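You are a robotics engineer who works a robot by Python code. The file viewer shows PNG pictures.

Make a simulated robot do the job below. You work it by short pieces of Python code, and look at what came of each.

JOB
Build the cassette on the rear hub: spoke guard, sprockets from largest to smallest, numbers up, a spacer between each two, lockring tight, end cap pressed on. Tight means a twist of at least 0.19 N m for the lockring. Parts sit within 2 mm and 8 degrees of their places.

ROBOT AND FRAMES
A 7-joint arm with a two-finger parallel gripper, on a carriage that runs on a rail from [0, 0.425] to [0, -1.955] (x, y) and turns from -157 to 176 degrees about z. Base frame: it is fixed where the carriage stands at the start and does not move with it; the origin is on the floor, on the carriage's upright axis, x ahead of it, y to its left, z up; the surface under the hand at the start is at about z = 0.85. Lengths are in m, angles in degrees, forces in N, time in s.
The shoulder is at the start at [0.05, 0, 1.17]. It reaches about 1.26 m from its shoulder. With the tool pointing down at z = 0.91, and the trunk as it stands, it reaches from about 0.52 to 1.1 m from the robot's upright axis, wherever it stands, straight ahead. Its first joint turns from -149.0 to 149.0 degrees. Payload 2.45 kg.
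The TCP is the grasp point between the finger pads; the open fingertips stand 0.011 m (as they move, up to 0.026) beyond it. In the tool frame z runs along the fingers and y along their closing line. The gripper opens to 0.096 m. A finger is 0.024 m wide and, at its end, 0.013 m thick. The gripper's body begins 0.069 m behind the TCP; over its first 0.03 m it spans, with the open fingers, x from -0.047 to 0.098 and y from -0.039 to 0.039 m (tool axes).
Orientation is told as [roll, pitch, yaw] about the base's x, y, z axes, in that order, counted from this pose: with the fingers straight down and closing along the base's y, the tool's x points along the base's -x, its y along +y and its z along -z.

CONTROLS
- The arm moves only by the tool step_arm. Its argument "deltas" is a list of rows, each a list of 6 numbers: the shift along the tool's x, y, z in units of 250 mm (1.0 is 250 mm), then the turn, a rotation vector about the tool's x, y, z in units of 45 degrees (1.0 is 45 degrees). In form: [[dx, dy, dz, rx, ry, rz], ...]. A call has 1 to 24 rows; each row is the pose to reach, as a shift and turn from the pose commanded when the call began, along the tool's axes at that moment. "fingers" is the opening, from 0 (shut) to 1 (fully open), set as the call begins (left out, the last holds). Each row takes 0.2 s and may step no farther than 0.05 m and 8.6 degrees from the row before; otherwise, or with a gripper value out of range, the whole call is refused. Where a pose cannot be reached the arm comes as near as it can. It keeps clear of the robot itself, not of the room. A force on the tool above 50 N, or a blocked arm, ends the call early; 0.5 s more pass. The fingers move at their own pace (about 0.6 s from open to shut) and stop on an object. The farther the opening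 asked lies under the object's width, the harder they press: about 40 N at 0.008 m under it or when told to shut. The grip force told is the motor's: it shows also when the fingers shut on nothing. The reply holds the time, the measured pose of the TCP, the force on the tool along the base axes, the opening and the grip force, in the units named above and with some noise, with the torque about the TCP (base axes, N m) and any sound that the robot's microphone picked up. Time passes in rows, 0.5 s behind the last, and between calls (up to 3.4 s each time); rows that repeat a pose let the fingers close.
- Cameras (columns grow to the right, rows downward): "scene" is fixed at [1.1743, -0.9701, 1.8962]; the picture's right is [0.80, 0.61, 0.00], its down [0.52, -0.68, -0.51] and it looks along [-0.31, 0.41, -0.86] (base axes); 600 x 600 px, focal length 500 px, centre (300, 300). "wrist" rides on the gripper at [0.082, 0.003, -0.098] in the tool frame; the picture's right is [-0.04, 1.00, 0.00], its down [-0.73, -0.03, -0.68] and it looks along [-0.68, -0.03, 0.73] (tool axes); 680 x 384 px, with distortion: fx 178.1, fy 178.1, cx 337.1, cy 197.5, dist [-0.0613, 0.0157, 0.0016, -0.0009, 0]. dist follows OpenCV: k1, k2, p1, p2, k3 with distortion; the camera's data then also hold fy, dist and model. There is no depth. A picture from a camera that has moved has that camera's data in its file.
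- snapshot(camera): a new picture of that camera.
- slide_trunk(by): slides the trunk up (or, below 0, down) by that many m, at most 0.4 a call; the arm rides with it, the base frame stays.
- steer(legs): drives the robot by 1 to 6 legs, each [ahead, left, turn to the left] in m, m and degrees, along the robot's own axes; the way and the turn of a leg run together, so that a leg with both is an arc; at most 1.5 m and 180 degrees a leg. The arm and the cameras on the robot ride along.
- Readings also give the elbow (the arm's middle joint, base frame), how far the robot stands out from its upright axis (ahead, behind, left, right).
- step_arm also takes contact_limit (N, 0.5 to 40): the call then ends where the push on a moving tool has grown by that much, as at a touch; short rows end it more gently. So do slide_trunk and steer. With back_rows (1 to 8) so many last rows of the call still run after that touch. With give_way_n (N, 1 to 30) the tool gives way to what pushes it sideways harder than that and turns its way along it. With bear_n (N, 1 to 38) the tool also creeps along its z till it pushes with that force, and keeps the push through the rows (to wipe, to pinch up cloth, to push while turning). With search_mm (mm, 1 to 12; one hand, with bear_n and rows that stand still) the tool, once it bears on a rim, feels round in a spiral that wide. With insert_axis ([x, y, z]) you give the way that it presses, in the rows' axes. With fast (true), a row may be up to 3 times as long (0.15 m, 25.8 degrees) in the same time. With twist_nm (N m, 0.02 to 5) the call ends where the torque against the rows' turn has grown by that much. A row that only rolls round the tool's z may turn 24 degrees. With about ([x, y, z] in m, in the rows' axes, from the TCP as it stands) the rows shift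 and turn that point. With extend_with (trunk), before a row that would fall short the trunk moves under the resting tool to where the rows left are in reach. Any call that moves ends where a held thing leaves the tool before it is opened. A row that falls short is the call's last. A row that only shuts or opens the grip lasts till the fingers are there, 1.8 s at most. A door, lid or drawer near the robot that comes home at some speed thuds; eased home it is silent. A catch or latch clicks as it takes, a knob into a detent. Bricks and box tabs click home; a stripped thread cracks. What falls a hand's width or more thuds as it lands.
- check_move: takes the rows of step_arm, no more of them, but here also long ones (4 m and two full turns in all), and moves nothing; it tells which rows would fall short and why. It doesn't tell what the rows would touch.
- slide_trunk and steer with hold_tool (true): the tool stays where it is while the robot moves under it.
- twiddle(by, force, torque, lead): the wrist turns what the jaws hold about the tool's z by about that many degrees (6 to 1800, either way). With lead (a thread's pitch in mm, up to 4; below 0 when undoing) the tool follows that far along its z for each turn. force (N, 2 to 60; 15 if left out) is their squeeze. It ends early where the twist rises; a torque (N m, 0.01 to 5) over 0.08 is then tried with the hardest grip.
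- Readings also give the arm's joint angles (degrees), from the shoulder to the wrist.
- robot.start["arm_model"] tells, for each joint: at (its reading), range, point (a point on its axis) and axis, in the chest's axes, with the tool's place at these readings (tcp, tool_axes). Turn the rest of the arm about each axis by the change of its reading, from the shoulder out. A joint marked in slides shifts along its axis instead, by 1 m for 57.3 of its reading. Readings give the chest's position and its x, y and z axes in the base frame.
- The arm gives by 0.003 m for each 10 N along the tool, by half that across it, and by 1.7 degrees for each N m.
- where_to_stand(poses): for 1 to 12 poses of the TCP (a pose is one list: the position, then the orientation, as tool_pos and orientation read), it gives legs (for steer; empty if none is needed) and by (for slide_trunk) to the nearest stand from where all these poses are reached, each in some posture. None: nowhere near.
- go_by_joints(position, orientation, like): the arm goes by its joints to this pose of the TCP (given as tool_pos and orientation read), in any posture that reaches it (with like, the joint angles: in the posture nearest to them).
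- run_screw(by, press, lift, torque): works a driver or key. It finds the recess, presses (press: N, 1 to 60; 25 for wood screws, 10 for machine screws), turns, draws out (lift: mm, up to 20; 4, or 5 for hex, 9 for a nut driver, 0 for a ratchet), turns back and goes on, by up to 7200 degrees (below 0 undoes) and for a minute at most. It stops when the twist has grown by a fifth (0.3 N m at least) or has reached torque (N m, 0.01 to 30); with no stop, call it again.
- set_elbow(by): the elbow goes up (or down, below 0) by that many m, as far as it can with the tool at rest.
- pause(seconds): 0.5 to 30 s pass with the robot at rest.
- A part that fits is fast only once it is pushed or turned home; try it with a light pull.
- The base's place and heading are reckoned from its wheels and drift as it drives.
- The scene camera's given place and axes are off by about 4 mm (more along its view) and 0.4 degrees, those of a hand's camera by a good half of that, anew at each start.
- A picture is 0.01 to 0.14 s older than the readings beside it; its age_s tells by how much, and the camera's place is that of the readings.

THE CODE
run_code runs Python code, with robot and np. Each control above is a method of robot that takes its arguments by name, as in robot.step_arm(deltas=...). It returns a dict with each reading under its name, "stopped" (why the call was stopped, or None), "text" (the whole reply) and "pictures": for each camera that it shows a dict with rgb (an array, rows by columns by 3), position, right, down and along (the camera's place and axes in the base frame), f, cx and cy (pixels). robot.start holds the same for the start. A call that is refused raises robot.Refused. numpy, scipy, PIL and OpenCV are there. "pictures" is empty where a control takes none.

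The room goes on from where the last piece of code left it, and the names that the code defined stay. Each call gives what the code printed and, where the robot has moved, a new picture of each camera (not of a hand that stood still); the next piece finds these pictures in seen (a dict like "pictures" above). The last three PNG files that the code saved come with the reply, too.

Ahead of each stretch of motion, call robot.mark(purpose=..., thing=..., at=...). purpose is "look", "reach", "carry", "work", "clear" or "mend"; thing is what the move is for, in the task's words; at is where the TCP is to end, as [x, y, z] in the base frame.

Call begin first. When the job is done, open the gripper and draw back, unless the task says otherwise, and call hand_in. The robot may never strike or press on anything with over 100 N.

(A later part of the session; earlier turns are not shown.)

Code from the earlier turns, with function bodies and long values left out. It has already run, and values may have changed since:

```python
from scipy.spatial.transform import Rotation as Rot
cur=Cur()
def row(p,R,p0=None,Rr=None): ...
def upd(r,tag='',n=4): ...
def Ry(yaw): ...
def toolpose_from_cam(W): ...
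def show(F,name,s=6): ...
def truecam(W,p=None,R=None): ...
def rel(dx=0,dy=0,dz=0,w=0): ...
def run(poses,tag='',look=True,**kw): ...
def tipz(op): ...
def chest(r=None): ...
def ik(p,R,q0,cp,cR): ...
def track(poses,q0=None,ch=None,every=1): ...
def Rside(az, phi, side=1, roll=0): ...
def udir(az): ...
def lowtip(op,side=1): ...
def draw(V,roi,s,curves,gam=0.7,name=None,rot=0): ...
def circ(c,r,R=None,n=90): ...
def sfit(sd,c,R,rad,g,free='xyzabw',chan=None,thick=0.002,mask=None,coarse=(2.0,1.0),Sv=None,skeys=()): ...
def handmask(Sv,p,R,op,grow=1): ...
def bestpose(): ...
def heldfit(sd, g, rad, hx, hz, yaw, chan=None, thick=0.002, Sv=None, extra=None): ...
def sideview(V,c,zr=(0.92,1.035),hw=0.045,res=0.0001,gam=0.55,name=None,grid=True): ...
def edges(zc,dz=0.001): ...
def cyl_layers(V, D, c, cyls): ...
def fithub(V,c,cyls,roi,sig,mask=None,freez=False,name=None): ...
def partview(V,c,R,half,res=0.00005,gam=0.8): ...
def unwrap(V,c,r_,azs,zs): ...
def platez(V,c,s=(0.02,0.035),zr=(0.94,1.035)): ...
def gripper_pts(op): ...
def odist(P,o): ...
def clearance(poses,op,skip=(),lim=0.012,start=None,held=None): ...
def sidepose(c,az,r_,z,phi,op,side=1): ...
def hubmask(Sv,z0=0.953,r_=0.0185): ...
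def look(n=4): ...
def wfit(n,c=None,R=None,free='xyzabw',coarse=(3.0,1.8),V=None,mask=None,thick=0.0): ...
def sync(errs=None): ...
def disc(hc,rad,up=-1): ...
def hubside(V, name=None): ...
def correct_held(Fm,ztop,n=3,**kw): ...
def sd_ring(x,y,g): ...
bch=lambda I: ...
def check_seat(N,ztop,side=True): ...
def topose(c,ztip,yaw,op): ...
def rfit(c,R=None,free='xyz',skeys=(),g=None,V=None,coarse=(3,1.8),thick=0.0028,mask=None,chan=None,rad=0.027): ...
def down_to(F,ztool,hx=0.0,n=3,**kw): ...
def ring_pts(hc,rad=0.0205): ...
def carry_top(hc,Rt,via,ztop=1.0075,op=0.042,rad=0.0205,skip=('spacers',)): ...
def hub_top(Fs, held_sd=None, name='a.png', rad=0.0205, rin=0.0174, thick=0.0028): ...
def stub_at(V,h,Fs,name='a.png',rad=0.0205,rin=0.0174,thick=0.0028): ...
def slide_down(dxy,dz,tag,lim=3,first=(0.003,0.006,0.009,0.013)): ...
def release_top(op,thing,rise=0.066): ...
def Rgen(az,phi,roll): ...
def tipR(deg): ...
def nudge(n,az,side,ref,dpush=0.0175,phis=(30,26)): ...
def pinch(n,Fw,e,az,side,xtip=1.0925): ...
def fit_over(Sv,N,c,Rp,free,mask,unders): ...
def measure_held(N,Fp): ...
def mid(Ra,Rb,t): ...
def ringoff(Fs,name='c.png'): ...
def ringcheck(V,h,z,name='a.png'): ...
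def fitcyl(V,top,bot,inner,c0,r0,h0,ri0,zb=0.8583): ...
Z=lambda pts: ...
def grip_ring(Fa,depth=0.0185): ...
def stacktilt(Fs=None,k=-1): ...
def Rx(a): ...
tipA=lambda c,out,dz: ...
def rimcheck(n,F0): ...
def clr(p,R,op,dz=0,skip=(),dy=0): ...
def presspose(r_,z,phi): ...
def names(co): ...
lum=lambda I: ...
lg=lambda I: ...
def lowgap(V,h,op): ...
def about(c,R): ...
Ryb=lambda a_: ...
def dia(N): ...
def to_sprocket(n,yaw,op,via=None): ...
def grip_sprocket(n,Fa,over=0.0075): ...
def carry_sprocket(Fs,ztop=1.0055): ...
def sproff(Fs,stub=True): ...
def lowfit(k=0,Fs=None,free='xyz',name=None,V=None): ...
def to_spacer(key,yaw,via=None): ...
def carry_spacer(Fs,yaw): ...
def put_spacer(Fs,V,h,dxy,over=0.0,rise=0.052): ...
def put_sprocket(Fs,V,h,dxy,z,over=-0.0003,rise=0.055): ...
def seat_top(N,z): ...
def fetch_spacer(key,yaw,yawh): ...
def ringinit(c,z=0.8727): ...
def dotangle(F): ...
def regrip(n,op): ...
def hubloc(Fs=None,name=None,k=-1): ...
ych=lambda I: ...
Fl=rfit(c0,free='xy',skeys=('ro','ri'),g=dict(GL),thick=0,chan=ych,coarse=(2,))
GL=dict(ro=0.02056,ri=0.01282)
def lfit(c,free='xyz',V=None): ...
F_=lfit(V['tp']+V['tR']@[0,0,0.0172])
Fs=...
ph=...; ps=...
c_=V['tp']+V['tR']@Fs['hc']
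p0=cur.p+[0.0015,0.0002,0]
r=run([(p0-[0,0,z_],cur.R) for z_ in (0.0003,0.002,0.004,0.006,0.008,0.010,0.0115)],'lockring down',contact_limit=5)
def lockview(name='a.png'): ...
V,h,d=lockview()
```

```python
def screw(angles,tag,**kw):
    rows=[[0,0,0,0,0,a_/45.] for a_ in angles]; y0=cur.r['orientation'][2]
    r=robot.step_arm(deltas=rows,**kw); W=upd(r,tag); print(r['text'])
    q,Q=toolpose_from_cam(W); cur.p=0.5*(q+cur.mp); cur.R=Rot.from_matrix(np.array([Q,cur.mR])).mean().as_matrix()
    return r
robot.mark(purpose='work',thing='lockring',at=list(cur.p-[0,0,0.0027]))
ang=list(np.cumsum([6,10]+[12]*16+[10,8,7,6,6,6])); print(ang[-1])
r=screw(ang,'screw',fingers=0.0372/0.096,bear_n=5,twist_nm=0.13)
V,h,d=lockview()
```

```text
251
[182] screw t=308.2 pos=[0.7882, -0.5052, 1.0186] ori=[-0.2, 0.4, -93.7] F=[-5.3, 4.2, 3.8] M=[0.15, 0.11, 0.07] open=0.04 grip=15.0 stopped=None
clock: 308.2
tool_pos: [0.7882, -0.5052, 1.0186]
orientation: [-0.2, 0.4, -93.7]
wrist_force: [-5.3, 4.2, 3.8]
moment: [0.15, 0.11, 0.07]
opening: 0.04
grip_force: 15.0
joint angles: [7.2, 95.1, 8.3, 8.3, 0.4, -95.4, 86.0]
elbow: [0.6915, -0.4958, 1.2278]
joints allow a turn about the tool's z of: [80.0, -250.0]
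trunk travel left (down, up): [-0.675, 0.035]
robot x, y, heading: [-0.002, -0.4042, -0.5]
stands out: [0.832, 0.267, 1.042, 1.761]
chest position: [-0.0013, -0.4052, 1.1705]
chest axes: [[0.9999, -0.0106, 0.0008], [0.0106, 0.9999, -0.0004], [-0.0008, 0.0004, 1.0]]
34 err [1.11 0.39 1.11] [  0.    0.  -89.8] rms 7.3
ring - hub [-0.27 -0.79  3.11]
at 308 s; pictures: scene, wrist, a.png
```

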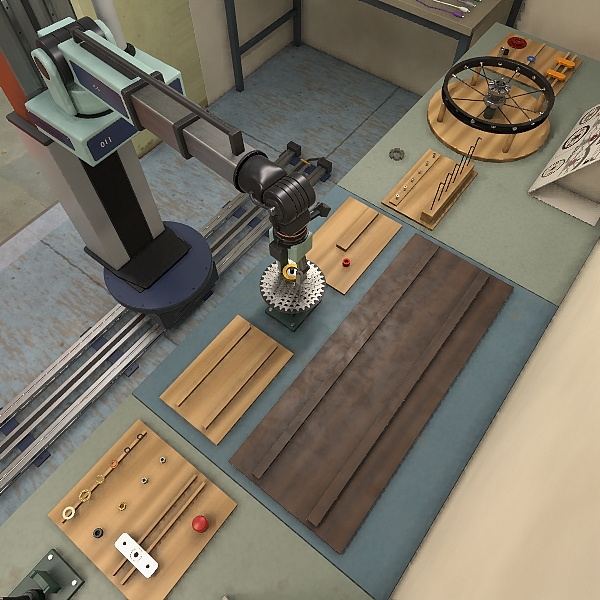

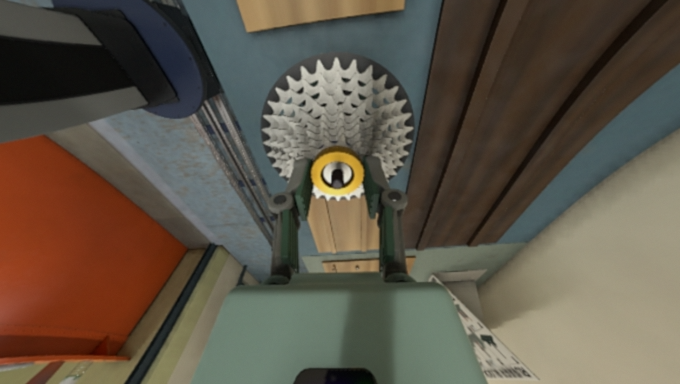

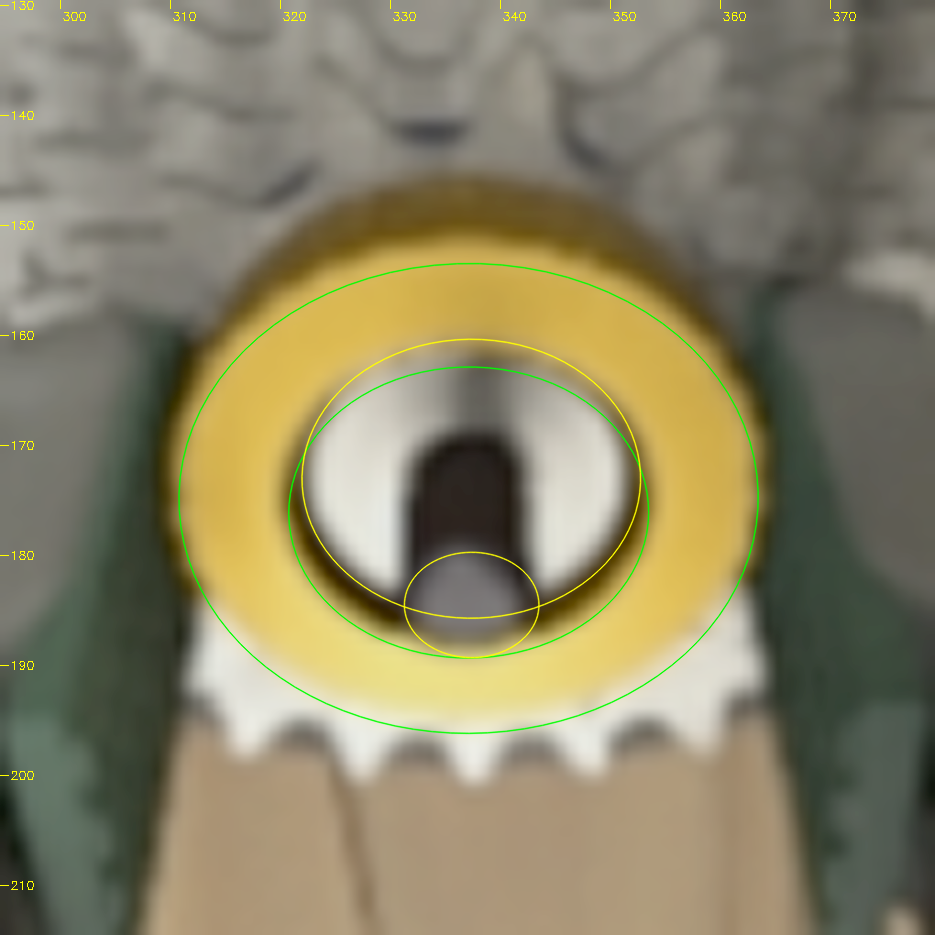

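```python
def screw(angles,tag,shift=(0,0,0),**kw):
    s=cur.R.T@np.array(shift)/0.25
    rows=[[s[0],s[1],s[2],0,0,a_/45.] for a_ in angles]
    r=robot.step_arm(deltas=rows,**kw); W=upd(r,tag); print([l for l in r['text'].split('\n') if l.split(':')[0] not in ('clock','tool_pos','orientation','wrist_force','moment','opening','grip_force','elbow','trunk travel left (down, up)','robot x, y, heading','stands out','chest position','chest axes')])
    q,Q=toolpose_from_cam(W); cur.p=0.5*(q+cur.mp); cur.R=Rot.from_matrix(np.array([Q,cur.mR])).mean().as_matrix()
    return r
r=screw(list(np.arange(4,77,6.0))+[76,76],'screw',shift=(-0.0008,0.0007,0),bear_n=5,twist_nm=0.15)
V,h,d=lockview()
```

```text
[183] screw t=311.4 pos=[0.7881, -0.5052, 1.0184] ori=[-0.4, -0.2, -169.9] F=[-4.3, 2.2, 4.0] M=[-0.02, 0.0, 0.08] open=0.04 grip=14.6 stopped=None
['mean force: [-5.07, 3.01, 4.23]', 'joint angles: [7.2, 95.1, 8.3, 8.3, 0.3, -95.4, 162.2]', "joints allow a turn about the tool's z of: [10.0, -330.0]"]
34 err [ 1.8  -0.06  0.96] [  0.    0.  -89.8] rms 9.0
ring - hub [-1.11  0.29  2.92]
at 311 s; pictures: scene, wrist, a.png
```

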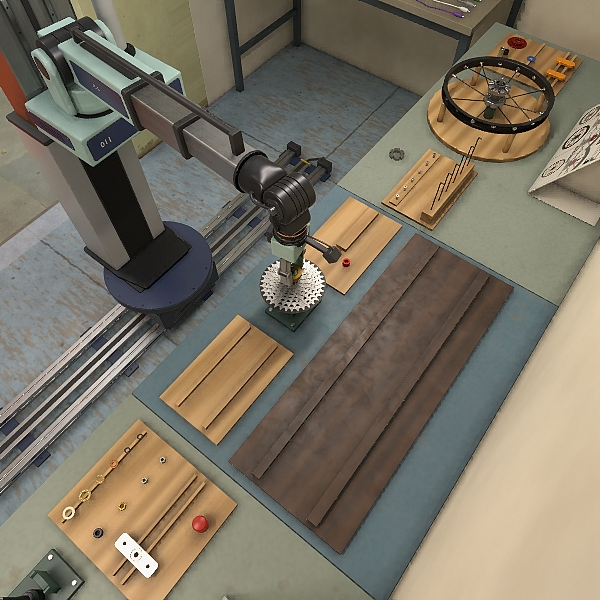

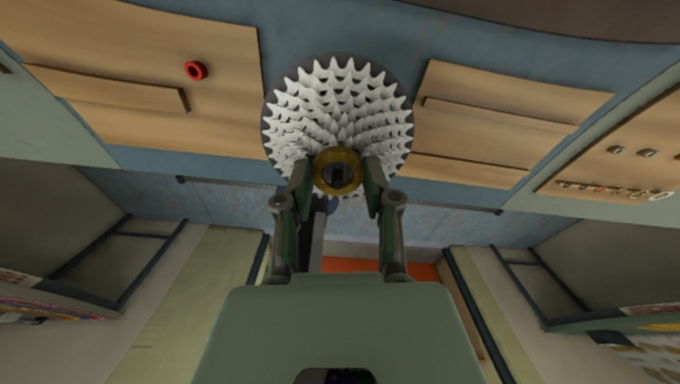

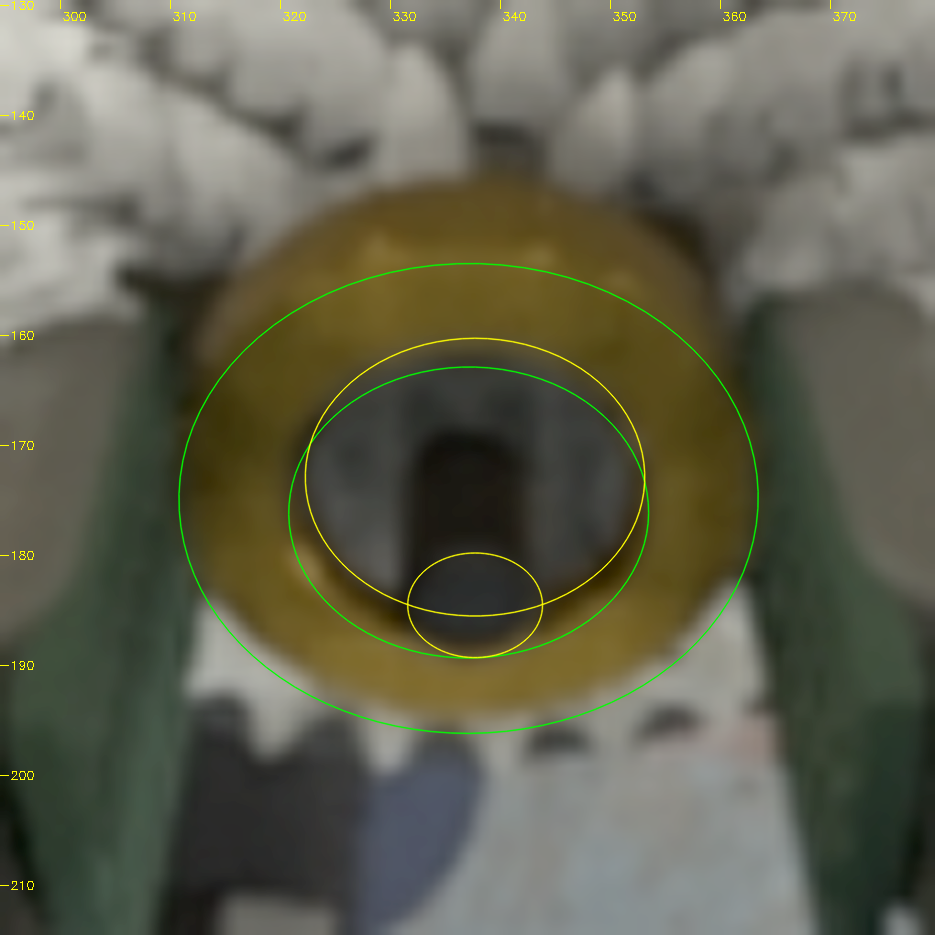

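```python
def unwind(total=320):
    robot.mark(purpose='work',thing='lockring',at=list(cur.p))
    r=screw([0],'let go',shift=(0,0,0.0012),fingers=0.050/0.096)
    n=int(np.ceil(total/23.5))+1; v=np.ones(n); v[0]=v[-1]=0.5; ang=-np.cumsum(v)/v.sum()*total
    r=screw(list(ang),'wind back')
    V,h=hubloc(); F_=lfit(V['tp']+V['tR']@[0,0,0.0165]); show(F_,'b.png',9); print('ring - hub',((F_['c']-h)*1000).round(2),'axis - hub',((V['tp']+V['tR']@[0,0,0.0165]-h)*1000).round(2))
    return V,h,F_
V,h,F_=unwind(320)
```

```text
[184] let go t=312.3 pos=[0.7902, -0.5071, 1.0179] ori=[-0.4, -0.2, -170.0] F=[-0.7, -0.2, -0.1] M=[0.01, -0.01, -0.01] open=0.0495 grip=0.1 stopped=None
['joint angles: [7.2, 94.9, 8.3, 8.3, 0.3, -95.2, 162.2]', "joints allow a turn about the tool's z of: [10.0, -330.0]"]
[185] wind back t=315.9 pos=[0.7892, -0.5045, 1.0195] ori=[-0.3, 0.0, 150.0] F=[0.6, 0.6, -0.3] M=[-0.03, 0.0, -0.01] open=0.0495 grip=0.1 stopped=None
['joint angles: [7.1, 95.0, 8.3, 8.3, 0.2, -95.1, -157.8]', "joints allow a turn about the tool's z of: [330.0, -10.0]"]
34 err [ 1.05 -2.76  0.2 ] [  0.    0.  -89.8] rms 7.5
 [ 789.13 -507.19 1003.15] [0. 0. 0.] rms 4.05 {'ro': 20.56, 'ri': 12.82}
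   in hand [-0.33  1.19 15.14]
ring - hub [0.49 0.12 2.95] axis - hub [1.37 0.99 1.59]
at 316 s; pictures: scene, wrist, b.png
```

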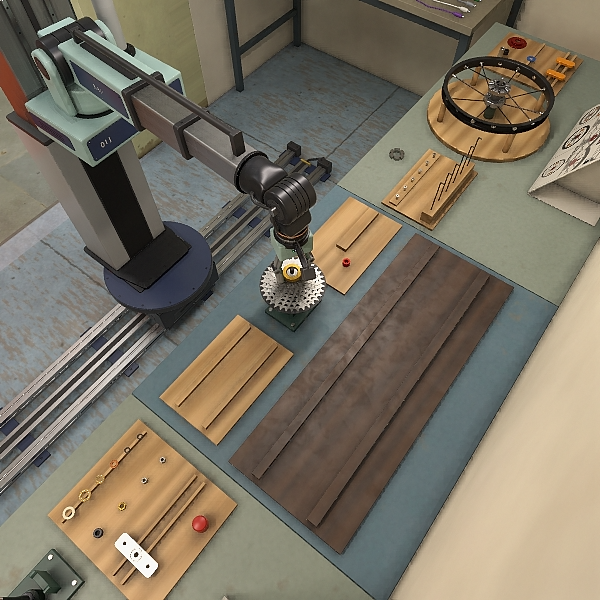

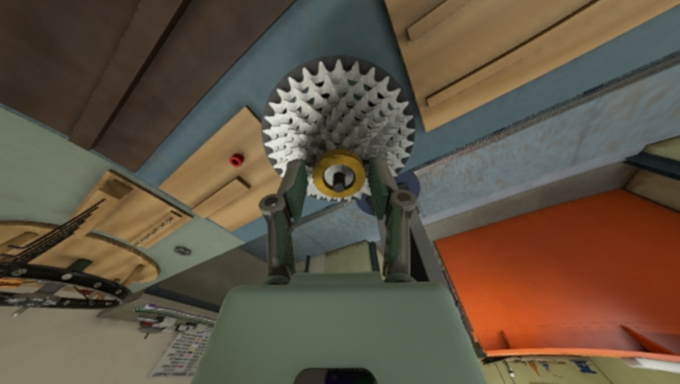

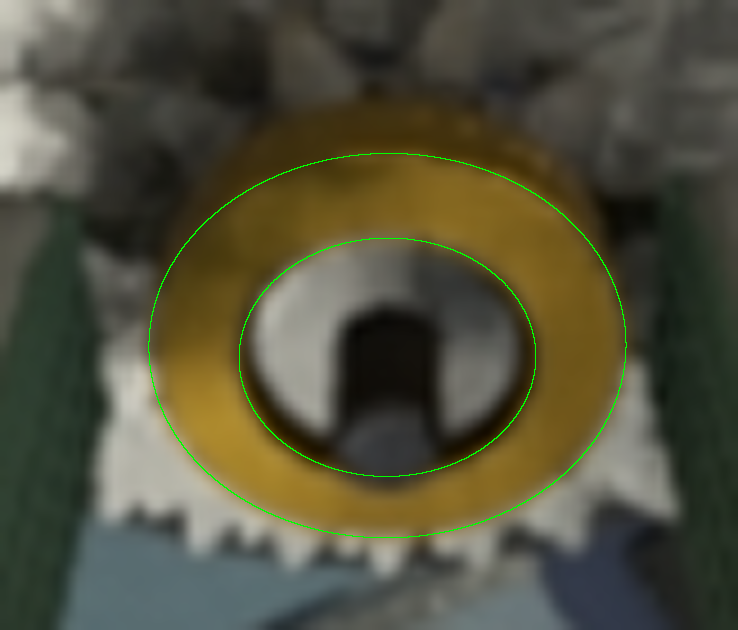

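```python
V,h,d=lockview()
F=lfit(V['tp']+V['tR']@np.array([-0.00033,0.00119,0.0151]))
print(F['c'], V['tp'], h)
```

```text
34 err [ 1.05 -2.76  0.2 ] [  0.    0.  -89.8] rms 7.5
ring - hub [1.15 1.01 1.64]
 [ 789.13 -507.2  1003.15] [0. 0. 0.] rms 4.05 {'ro': 20.56, 'ri': 12.82}
   in hand [-0.34  1.2  15.13]
[ 0.7891 -0.5072  1.0032] [ 0.79   -0.5064  1.0183] [ 0.7886 -0.5073  1.0002]
at 316 s; pictures: a.png
```

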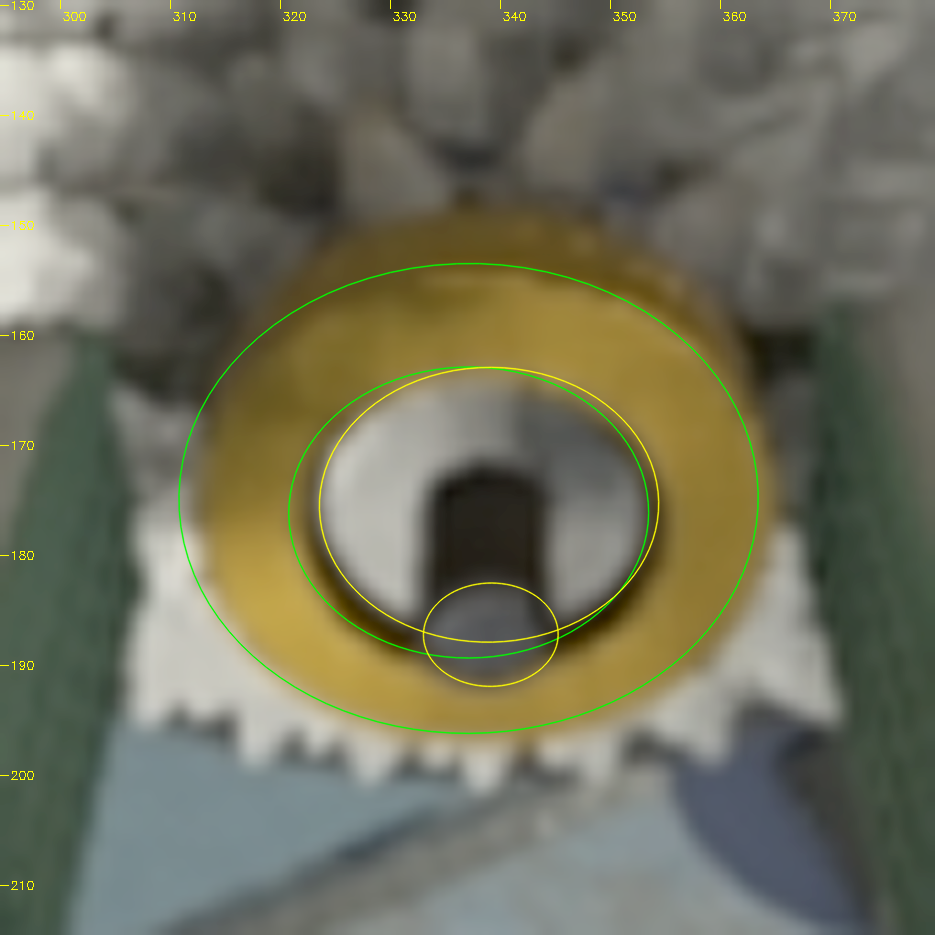

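```python
robot.mark(purpose='work',thing='lockring',at=list(cur.p+[-0.001,-0.0007,0.002]))
r=screw([0,0],'centre and grip',shift=(-0.0010,-0.0007,0.002),fingers=0.036/0.096)
print(r['wrist_force'],r['moment'],r['opening'],r['grip_force'])
V,h=hubloc(); F=lfit(V['tp']+V['tR']@np.array([0,0,0.017])); show(F,'b.png',9)
print('ring-hub',((F['c']-h)*1000).round(2),'axis - hub',((V['tp']+V['tR']@[0,0,0.017]-h)*1000).round(2))
```

```text
[186] centre and grip t=316.7 pos=[0.7894, -0.5064, 1.0204] ori=[-0.3, 0.0, 150.1] F=[1.0, 1.1, -0.1] M=[0.0, 0.03, -0.01] open=0.0412 grip=23.3 stopped=None
['joint angles: [7.2, 95.1, 8.3, 8.3, 0.3, -95.1, -157.9]', "joints allow a turn about the tool's z of: [330.0, -10.0]"]
[1.0, 1.1, -0.1] [0.0, 0.03, -0.01] 0.0412 23.3
34 err [ 1.07 -2.35  0.97] [  0.    0.  -89.8] rms 7.1
 [ 789.26 -506.82 1004.08] [0. 0. 0.] rms 3.64 {'ro': 20.56, 'ri': 12.82}
   in hand [ 0.21  0.08 16.38]
ring-hub [0.59 0.08 3.11] axis - hub [0.45 0.26 2.49]
at 317 s; pictures: scene, wrist, b.png
```

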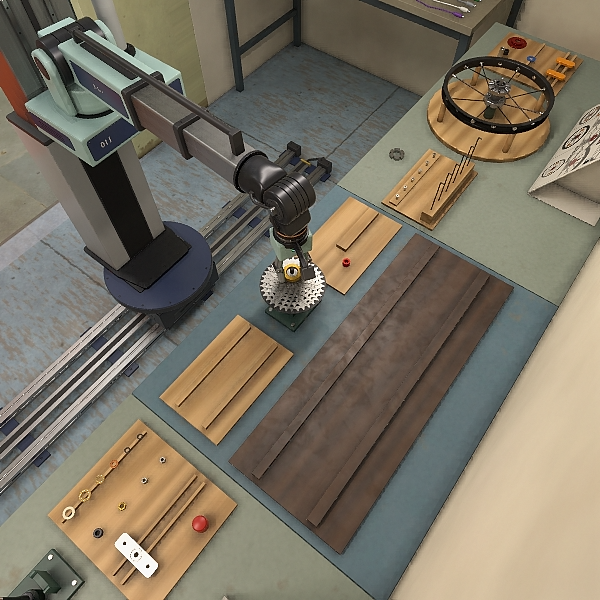

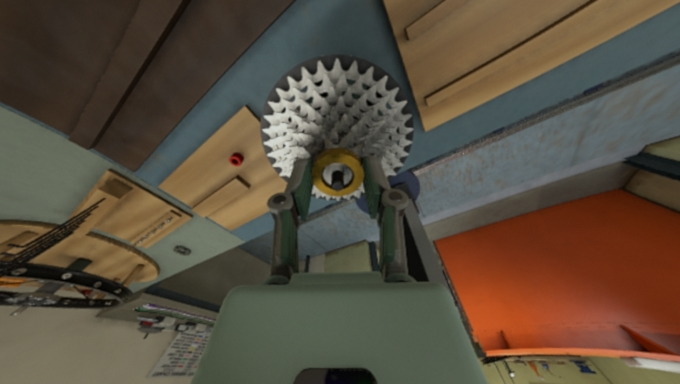

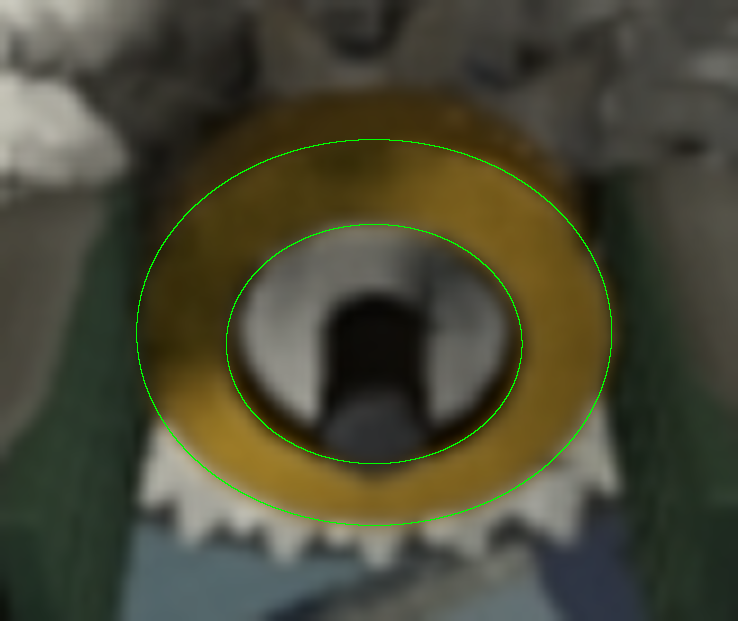

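```python
Fs['hc']=F['hc'].copy()
v=np.ones(24); v[0]=0.5; ang=np.cumsum(v)/v.sum()*318
r=screw(list(ang),'screw on',bear_n=3,twist_nm=0.15)
print(r['text'])
V,h=hubloc(); F=lfit(V['tp']+V['tR']@np.array([0,0,0.0165])); show(F,'b.png',9)
print('ring-hub',((F['c']-h)*1000).round(2),'axis - hub',((V['tp']+V['tR']@[0,0,0.017]-h)*1000).round(2))
```

```text
[187] screw on t=322.2 pos=[0.7895, -0.5048, 1.0197] ori=[-0.2, -0.2, -168.0] F=[0.8, 2.0, 3.0] M=[0.05, -0.04, 0.04] open=0.0412 grip=23.2 stopped=None
['joint angles: [7.1, 95.0, 8.3, 8.3, 0.1, -95.2, 160.3]', "joints allow a turn about the tool's z of: [10.0, -330.0]"]
clock: 322.2
tool_pos: [0.7895, -0.5048, 1.0197]
orientation: [-0.2, -0.2, -168.0]
wrist_force: [0.8, 2.0, 3.0]
moment: [0.05, -0.04, 0.04]
opening: 0.0412
grip_force: 23.2
joint angles: [7.1, 95.0, 8.3, 8.3, 0.1, -95.2, 160.3]
elbow: [0.6929, -0.4926, 1.2252]
joints allow a turn about the tool's z of: [10.0, -330.0]
trunk travel left (down, up): [-0.675, 0.035]
robot x, y, heading: [-0.002, -0.4042, -0.5]
stands out: [0.899, 0.267, 1.042, 1.761]
chest position: [-0.0014, -0.4042, 1.1703]
chest axes: [[0.9999, -0.0106, 0.0001], [0.0106, 0.9999, -0.0002], [-0.0001, 0.0002, 1.0]]
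34 err [ 2.25 -0.    1.04] [  0.    0.  -89.8] rms 8.9
 [ 790.47 -504.05 1003.31] [0. 0. 0.] rms 3.55 {'ro': 20.56, 'ri': 12.82}
   in hand [ 0.14  0.21 16.43]
ring-hub [0.62 0.5  2.27] axis - hub [0.44 0.68 1.7 ]
at 322 s; pictures: scene, wrist, b.png
```

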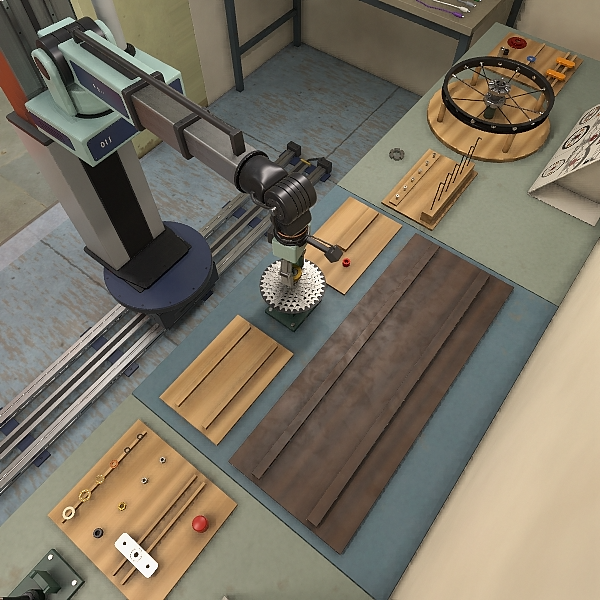

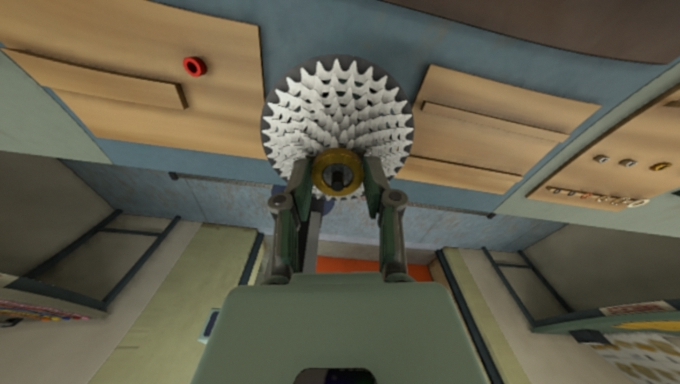

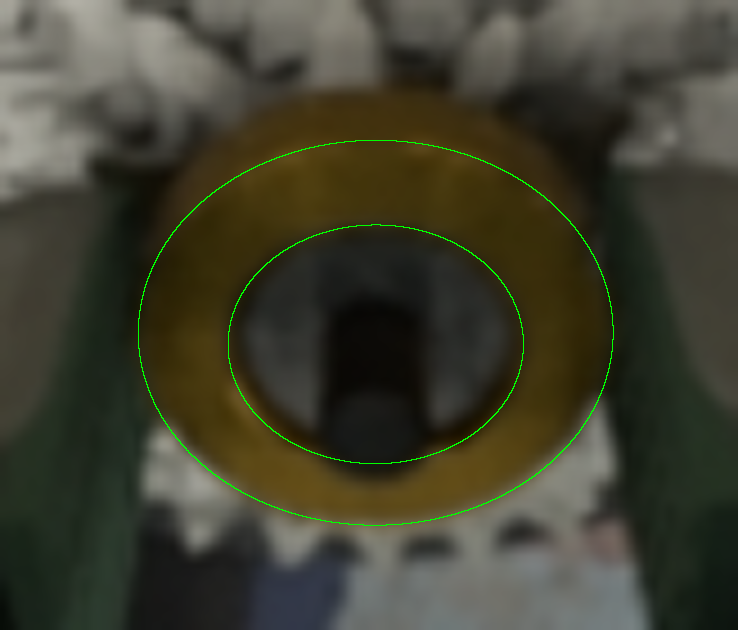

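```python
V,h,F_=unwind(318)
print(cur.r['wrist_force'],cur.r['moment'])
```

```text
[188] let go t=323.0 pos=[0.7893, -0.5064, 1.0181] ori=[-0.2, -0.2, -168.1] F=[0.0, -0.7, 0.2] M=[-0.01, 0.01, -0.02] open=0.0493 grip=0.1 stopped=None
['joint angles: [7.2, 95.0, 8.3, 8.3, 0.1, -95.2, 160.3]', "joints allow a turn about the tool's z of: [10.0, -330.0]"]
[189] wind back t=326.6 pos=[0.7885, -0.5059, 1.0193] ori=[-0.1, -0.2, 150.1] F=[-0.8, -1.0, -0.1] M=[0.02, -0.02, 0.0] open=0.0493 grip=0.1 stopped=None
['joint angles: [7.2, 95.0, 8.3, 8.3, 0.2, -95.2, -157.9]', "joints allow a turn about the tool's z of: [330.0, -10.0]"]
34 err [ 0.81 -0.27  0.98] [  0.    0.  -89.8] rms 7.6
 [ 789.14 -504.73 1003.34] [0. 0. 0.] rms 4.31 {'ro': 20.56, 'ri': 12.82}
   in hand [ 1.08 -1.28 16.19]
ring - hub [0.72 0.09 2.35] axis - hub [-0.85 -0.48  2.05]
[-0.8, -1.0, -0.1] [0.02, -0.02, 0.0]
at 327 s; pictures: scene, wrist, b.png
```

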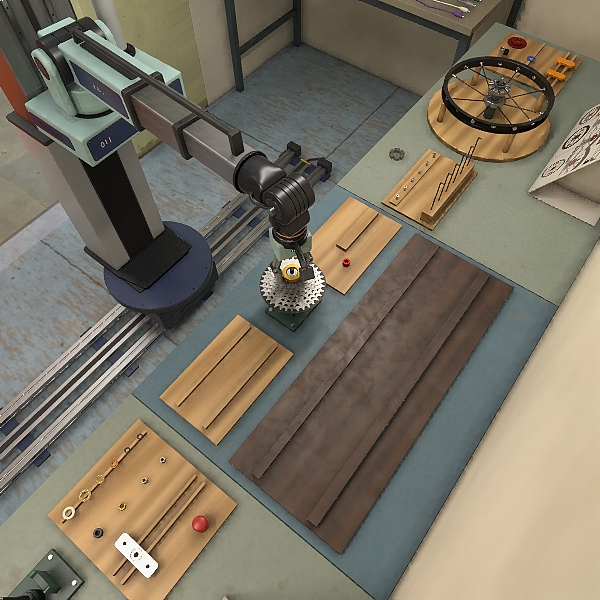

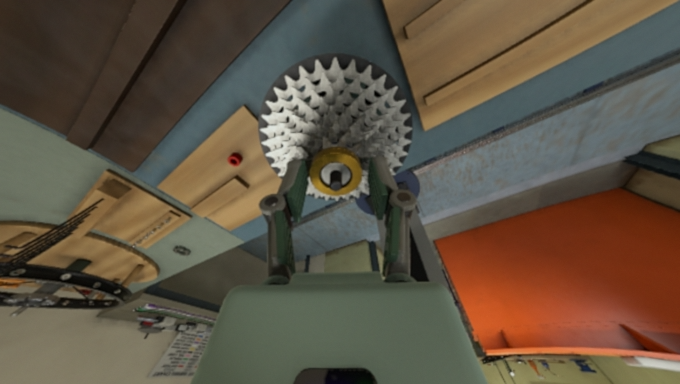

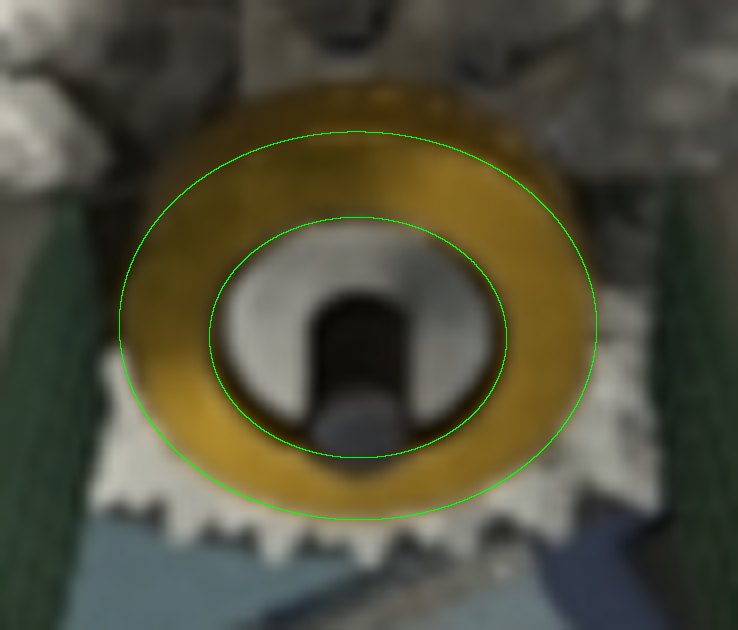

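```python
robot.mark(purpose='work',thing='lockring',at=list(cur.p+[0.0014,0.0008,0.0005]))
r=screw([0,0],'centre and grip',shift=(0.0014,0.0008,0.0006),fingers=0.033/0.096)
V,h=hubloc(); F=lfit(V['tp']+V['tR']@np.array([0,0,0.0165]))
print('ring-hub',((F['c']-h)*1000).round(2),'axis - hub',((V['tp']+V['tR']@[0,0,0.017]-h)*1000).round(2))
if np.hypot(*r['wrist_force'][:2])<6 and r['opening']>0.039 and 0.0158<F['hc'][2]<0.0185:
    Fs['hc']=F['hc'].copy()
    v=np.ones(24); v[0]=0.5; ang=np.cumsum(v)/v.sum()*200
    r=screw(list(ang),'screw on',bear_n=3,twist_nm=0.15)
    print(r['text'])
    V,h=hubloc(); F=lfit(V['tp']+V['tR']@np.array([0,0,0.0165])); show(F,'b.png',9)
    print('ring-hub',((F['c']-h)*1000).round(2),'axis - hub',((V['tp']+V['tR']@[0,0,0.017]-h)*1000).round(2))
```

```text
[190] centre and grip t=327.0 pos=[0.7886, -0.5065, 1.0198] ori=[-0.2, -0.2, 150.1] F=[-1.0, 0.4, 1.9] M=[0.04, 0.0, 0.0] open=0.0411 grip=31.8 stopped=None
['joint angles: [7.2, 95.1, 8.3, 8.3, 0.3, -95.2, -157.8]', "joints allow a turn about the tool's z of: [330.0, -10.0]"]
34 err [ 0.87 -0.43  1.15] [  0.    0.  -89.8] rms 6.9
 [ 789.2  -505.03 1003.64] [0. 0. 0.] rms 4.10 {'ro': 20.56, 'ri': 12.82}
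   in hand [ 0.98  0.08 16.69]
ring-hub [ 0.73 -0.05  2.49] axis - hub [-0.08  0.5   2.19]
[191] screw on t=332.4 pos=[0.7876, -0.5042, 1.0194] ori=[-0.2, 0.3, -49.8] F=[-4.7, 1.9, 1.7] M=[0.13, 0.09, 0.05] open=0.0411 grip=39.6 stopped=None
['joint angles: [7.1, 95.0, 8.3, 8.3, 0.1, -95.5, 42.1]', "joints allow a turn about the tool's z of: [130.0, -210.0]"]
clock: 332.4
tool_pos: [0.7876, -0.5042, 1.0194]
orientation: [-0.2, 0.3, -49.8]
wrist_force: [-4.7, 1.9, 1.7]
moment: [0.13, 0.09, 0.05]
opening: 0.0411
grip_force: 39.6
joint angles: [7.1, 95.0, 8.3, 8.3, 0.1, -95.5, 42.1]
elbow: [0.6915, -0.4928, 1.2265]
joints allow a turn about the tool's z of: [130.0, -210.0]
trunk travel left (down, up): [-0.675, 0.035]
robot x, y, heading: [-0.002, -0.4042, -0.5]
stands out: [0.835, 0.267, 1.042, 1.761]
chest position: [-0.0012, -0.4054, 1.1712]
chest axes: [[0.9999, -0.0106, 0.0005], [0.0106, 0.9999, -0.0002], [-0.0005, 0.0002, 1.0]]
34 err [-0.27  1.88  1.26] [  0.    0.  -89.8] rms 6.8
 [ 786.42 -501.37 1003.68] [0. 0. 0.] rms 3.96 {'ro': 20.56, 'ri': 12.82}
   in hand [ 1.53  0.11 16.18]
ring-hub [-0.91  1.3   2.42] axis - hub [-0.02  0.06  1.59]
at 332 s; pictures: scene, wrist, b.png
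```

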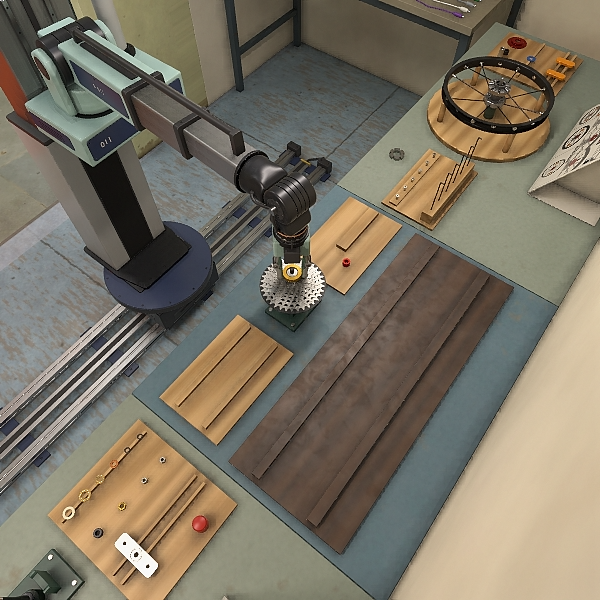

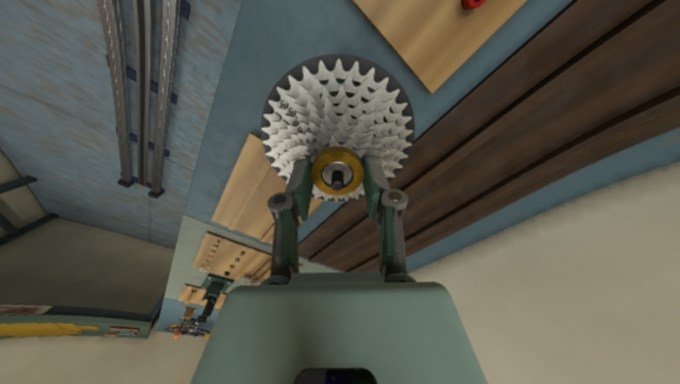

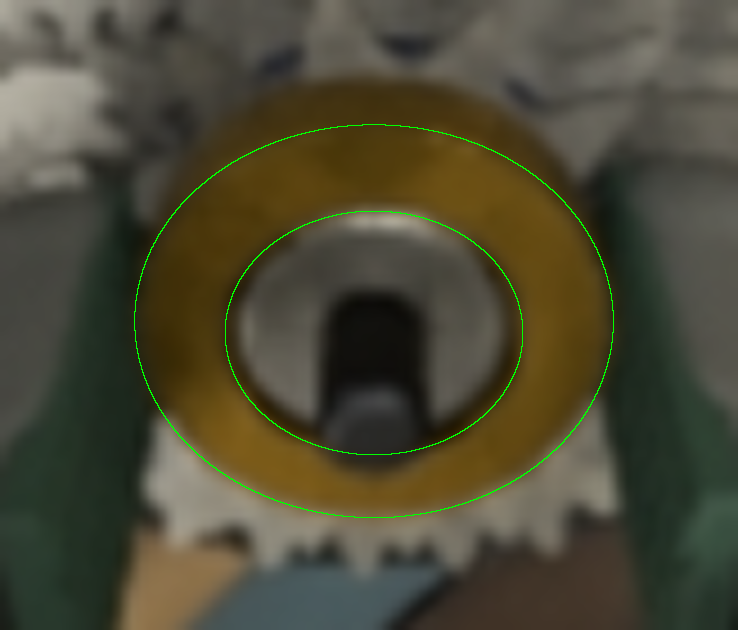

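```python
ang=np.arange(1,22)*6.0-1
r=screw(list(ang),'screw on',shift=(-0.0008,0.0003,0),bear_n=3,twist_nm=0.15)
print(r['text'])
V,h=hubloc(); F=lfit(V['tp']+V['tR']@np.array([0,0,0.0165])); show(F,'b.png',9)
print('ring-hub',((F['c']-h)*1000).round(2),'axis - hub',((V['tp']+V['tR']@[0,0,0.017]-h)*1000).round(2))
```

```text
[192] screw on t=337.2 pos=[0.7883, -0.5056, 1.0188] ori=[-0.3, 0.1, -175.1] F=[0.1, -0.3, 5.5] M=[0.05, 0.04, 0.05] open=0.0411 grip=39.2 stopped=None
['joint angles: [7.1, 95.0, 8.3, 8.3, 0.2, -95.0, 167.4]', "joints allow a turn about the tool's z of: [0.0, -340.0]"]
clock: 337.2
tool_pos: [0.7883, -0.5056, 1.0188]
orientation: [-0.3, 0.1, -175.1]
wrist_force: [0.1, -0.3, 5.5]
moment: [0.05, 0.04, 0.05]
opening: 0.0411
grip_force: 39.2
joint angles: [7.1, 95.0, 8.3, 8.3, 0.2, -95.0, 167.4]
elbow: [0.6869, -0.4933, 1.2265]
joints allow a turn about the tool's z of: [0.0, -340.0]
trunk travel left (down, up): [-0.675, 0.035]
robot x, y, heading: [-0.002, -0.4042, -0.5]
stands out: [0.897, 0.267, 1.042, 1.761]
chest position: [-0.0011, -0.4055, 1.1712]
chest axes: [[0.9999, -0.0106, 0.0004], [0.0106, 0.9999, 0.0], [-0.0004, 0.0, 1.0]]
34 err [ 1.49 -0.4   0.75] [  0.    0.  -89.8] rms 9.0
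 [ 789.85 -504.52 1002.44] [0. 0. 0.] rms 3.80 {'ro': 20.56, 'ri': 12.82}
   in hand [ 1.04  0.09 16.53]
ring-hub [0.76 0.43 1.69] axis - hub [-0.29  0.43  1.23]
at 337 s; pictures: scene, wrist, b.png
```

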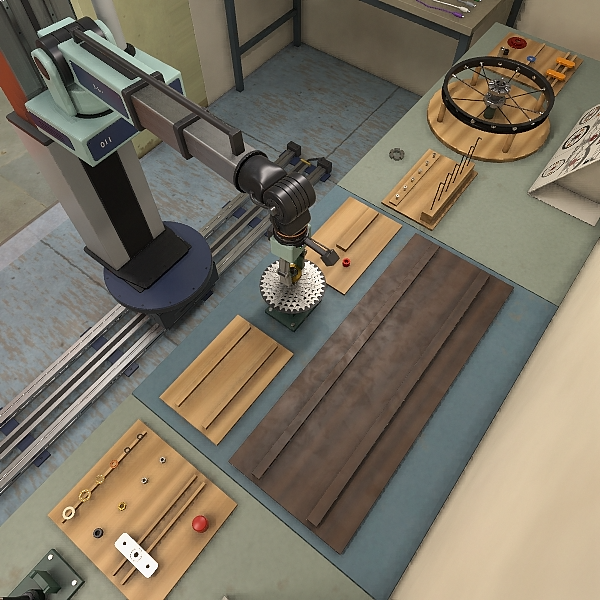

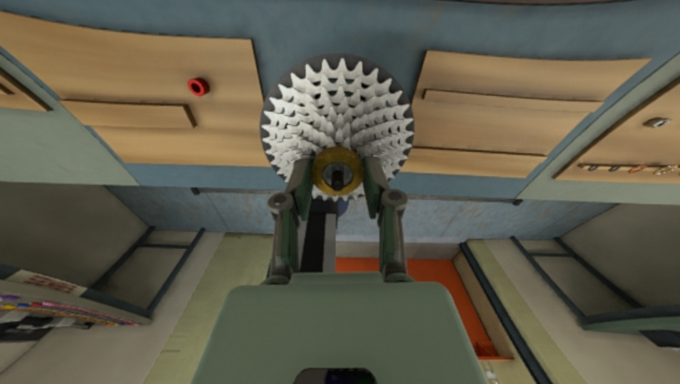

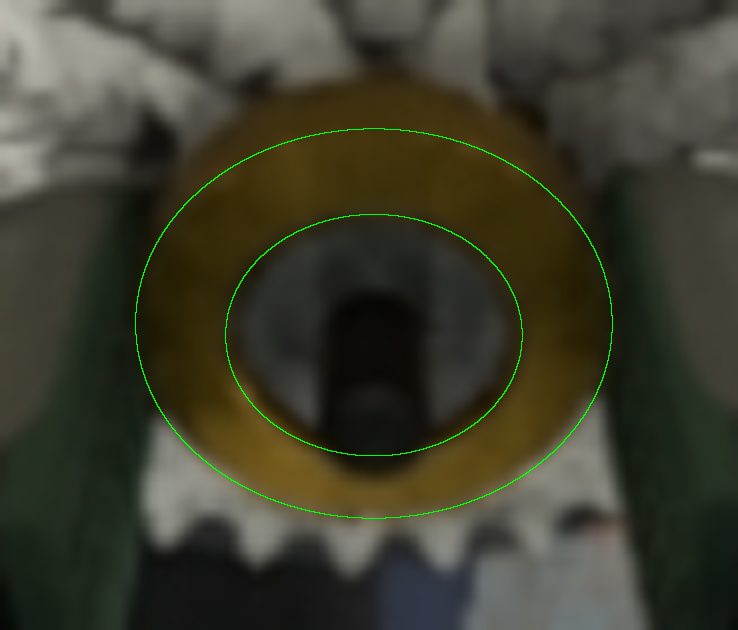

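```python
def unwind(total=320,up=0.002):
    robot.mark(purpose='work',thing='lockring',at=list(cur.p))
    r=screw([0],'let go',shift=(0,0,up),fingers=0.050/0.096)
    n=int(np.ceil(total/23.5))+1; v=np.ones(n); v[0]=v[-1]=0.5; ang=-np.cumsum(v)/v.sum()*total
    r=screw(list(ang),'wind back')
    V,h=hubloc(); F_=lfit(V['tp']+V['tR']@[0,0,0.0165]); show(F_,'b.png',9); print('ring - hub',((F_['c']-h)*1000).round(2),'axis - hub',((V['tp']+V['tR']@[0,0,0.0165]-h)*1000).round(2))
    return V,h,F_
V,h,F_=unwind(320,up=0.0018)
print(cur.r['wrist_force'],cur.r['moment'])
```

```text
[193] let go t=337.9 pos=[0.7883, -0.5056, 1.0187] ori=[0.1, -0.3, -175.2] F=[0.0, -1.3, -0.2] M=[0.02, 0.01, 0.01] open=0.0503 grip=0.4 stopped=None
['joint angles: [7.0, 95.0, 8.3, 8.3, -0.1, -95.3, 167.6]', "joints allow a turn about the tool's z of: [0.0, -340.0]"]
[194] wind back t=341.5 pos=[0.7885, -0.5053, 1.0192] ori=[0.1, -0.2, 145.0] F=[0.7, 0.2, -0.2] M=[0.03, -0.05, -0.02] open=0.0503 grip=0.0 stopped=None
['joint angles: [7.0, 95.0, 8.3, 8.3, -0.1, -95.3, -152.7]', "joints allow a turn about the tool's z of: [320.0, -20.0]"]
34 err [ 0.06 -0.79 -0.03] [  0.    0.  -89.8] rms 7.5
 [ 788.05 -505.29 1001.13] [0. 0. 0.] rms 4.91 {'ro': 20.56, 'ri': 12.82}
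   in hand [ 0.86  0.9  17.48]
ring - hub [0.38 0.05 1.16] axis - hub [0.2  1.28 2.13]
[0.7, 0.2, -0.2] [0.03, -0.05, -0.02]
at 341 s; pictures: scene, wrist, b.png
```

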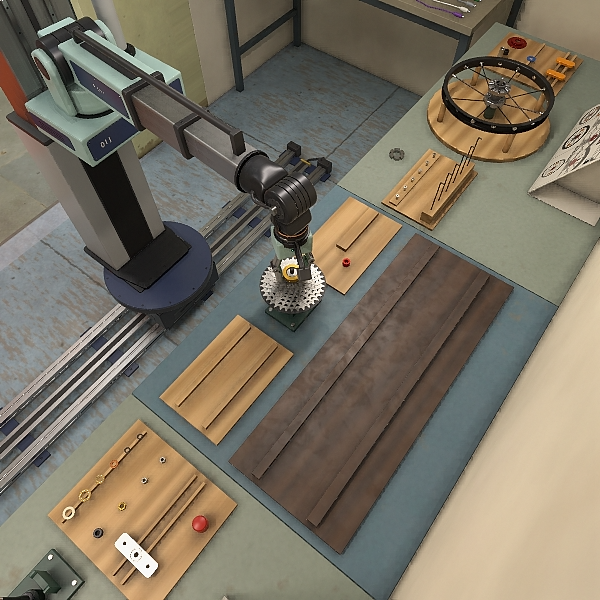

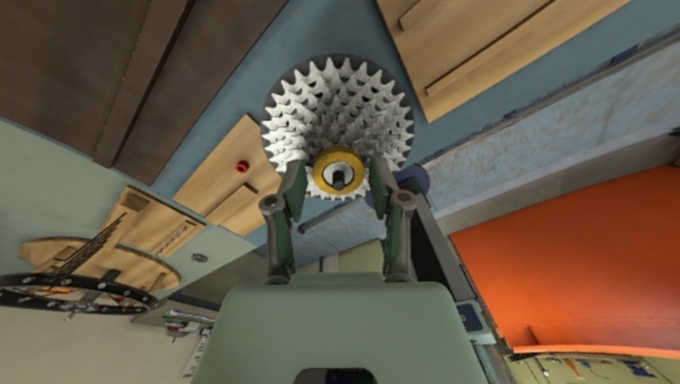

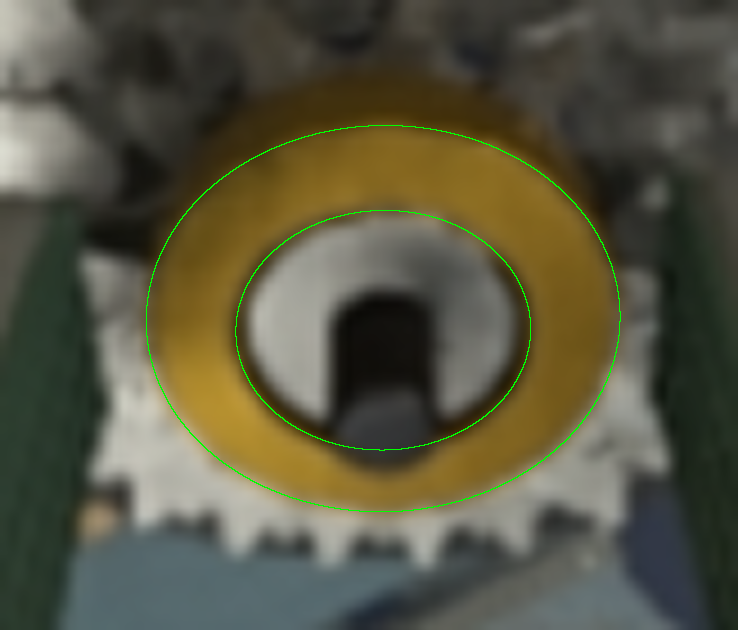

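```python
robot.mark(purpose='work',thing='lockring',at=list(cur.p+[0.0002,-0.0009,-0.0003]))
r=screw([0,0],'centre and grip',shift=(0.0003,-0.0008,-0.0002),fingers=0.033/0.096)
V,h=hubloc(); F=lfit(V['tp']+V['tR']@np.array([0,0,0.0165]))
print('ring-hub',((F['c']-h)*1000).round(2),'axis - hub',((V['tp']+V['tR']@[0,0,0.017]-h)*1000).round(2))
if np.hypot(*r['wrist_force'][:2])<6 and r['opening']>0.039 and 0.0158<F['hc'][2]<0.0185:
    Fs['hc']=F['hc'].copy()
    v=np.ones(24); v[0]=0.5; ang=np.cumsum(v)/v.sum()*155
    r=screw(list(ang),'screw on',bear_n=3,twist_nm=0.15)
    print(r['text'])
    V,h=hubloc(); F=lfit(V['tp']+V['tR']@np.array([0,0,0.0165])); show(F,'b.png',9)
    print('ring-hub',((F['c']-h)*1000).round(2),'axis - hub',((V['tp']+V['tR']@[0,0,0.017]-h)*1000).round(2))
```

```text
[195] centre and grip t=342.2 pos=[0.7889, -0.5057, 1.0195] ori=[0.1, -0.2, 145.1] F=[-1.6, 2.9, 1.2] M=[0.04, 0.05, -0.02] open=0.0402 grip=31.7 stopped=None
['joint angles: [7.1, 95.1, 8.3, 8.3, -0.1, -95.3, -152.8]', "joints allow a turn about the tool's z of: [320.0, -20.0]"]
34 err [ 1.12 -2.07  3.38] [  0.    0.  -89.8] rms 7.7
 [ 789.13 -506.63 1004.75] [0. 0. 0.] rms 5.19 {'ro': 20.56, 'ri': 12.82}
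   in hand [ 0.97  0.18 17.41]
ring-hub [ 0.41 -0.01  1.37] axis - hub [-0.28  0.7   1.78]
[196] screw on t=346.1 pos=[0.7882, -0.5052, 1.0198] ori=[0.0, -0.1, 46.7] F=[-0.5, 0.8, 0.1] M=[0.0, -0.04, -0.18] open=0.0402 grip=31.6 stopped=stopped in row 17: the torque grew by the amount asked; the commanded pose is now the measured one
['joint angles: [7.1, 95.1, 8.2, 8.2, 0.1, -95.0, -54.4]', "joints allow a turn about the tool's z of: [220.0, -110.0]", 'stopped in row 17: the torque grew by the amount asked; the commanded pose is now the measured one']
clock: 346.1
tool_pos: [0.7882, -0.5052, 1.0198]
orientation: [0.0, -0.1, 46.7]
wrist_force: [-0.5, 0.8, 0.1]
moment: [0.0, -0.04, -0.18]
opening: 0.0402
grip_force: 31.6
joint angles: [7.1, 95.1, 8.2, 8.2, 0.1, -95.0, -54.4]
elbow: [0.6883, -0.4935, 1.2271]
joints allow a turn about the tool's z of: [220.0, -110.0]
trunk travel left (down, up): [-0.675, 0.035]
robot x, y, heading: [-0.002, -0.4042, -0.5]
stands out: [0.834, 0.267, 1.042, 1.761]
chest position: [-0.0007, -0.4055, 1.1711]
chest axes: [[0.9999, -0.0107, 0.0], [0.0107, 0.9999, -0.0001], [0.0, 0.0001, 1.0]]
stopped in row 17: the torque grew by the amount asked; the commanded pose is now the measured one
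34 err [ 0.03 -0.89  0.05] [  0.    0.  -89.8] rms 7.5
 [ 786.88 -505.68 1001.58] [0. 0. 0.] rms 4.54 {'ro': 20.56, 'ri': 12.82}
   in hand [ 1.26  0.14 17.1 ]
ring-hub [-0.75 -0.24  1.53] axis - hub [0.22 0.59 1.62]
at 346 s; pictures: scene, wrist, b.png
```

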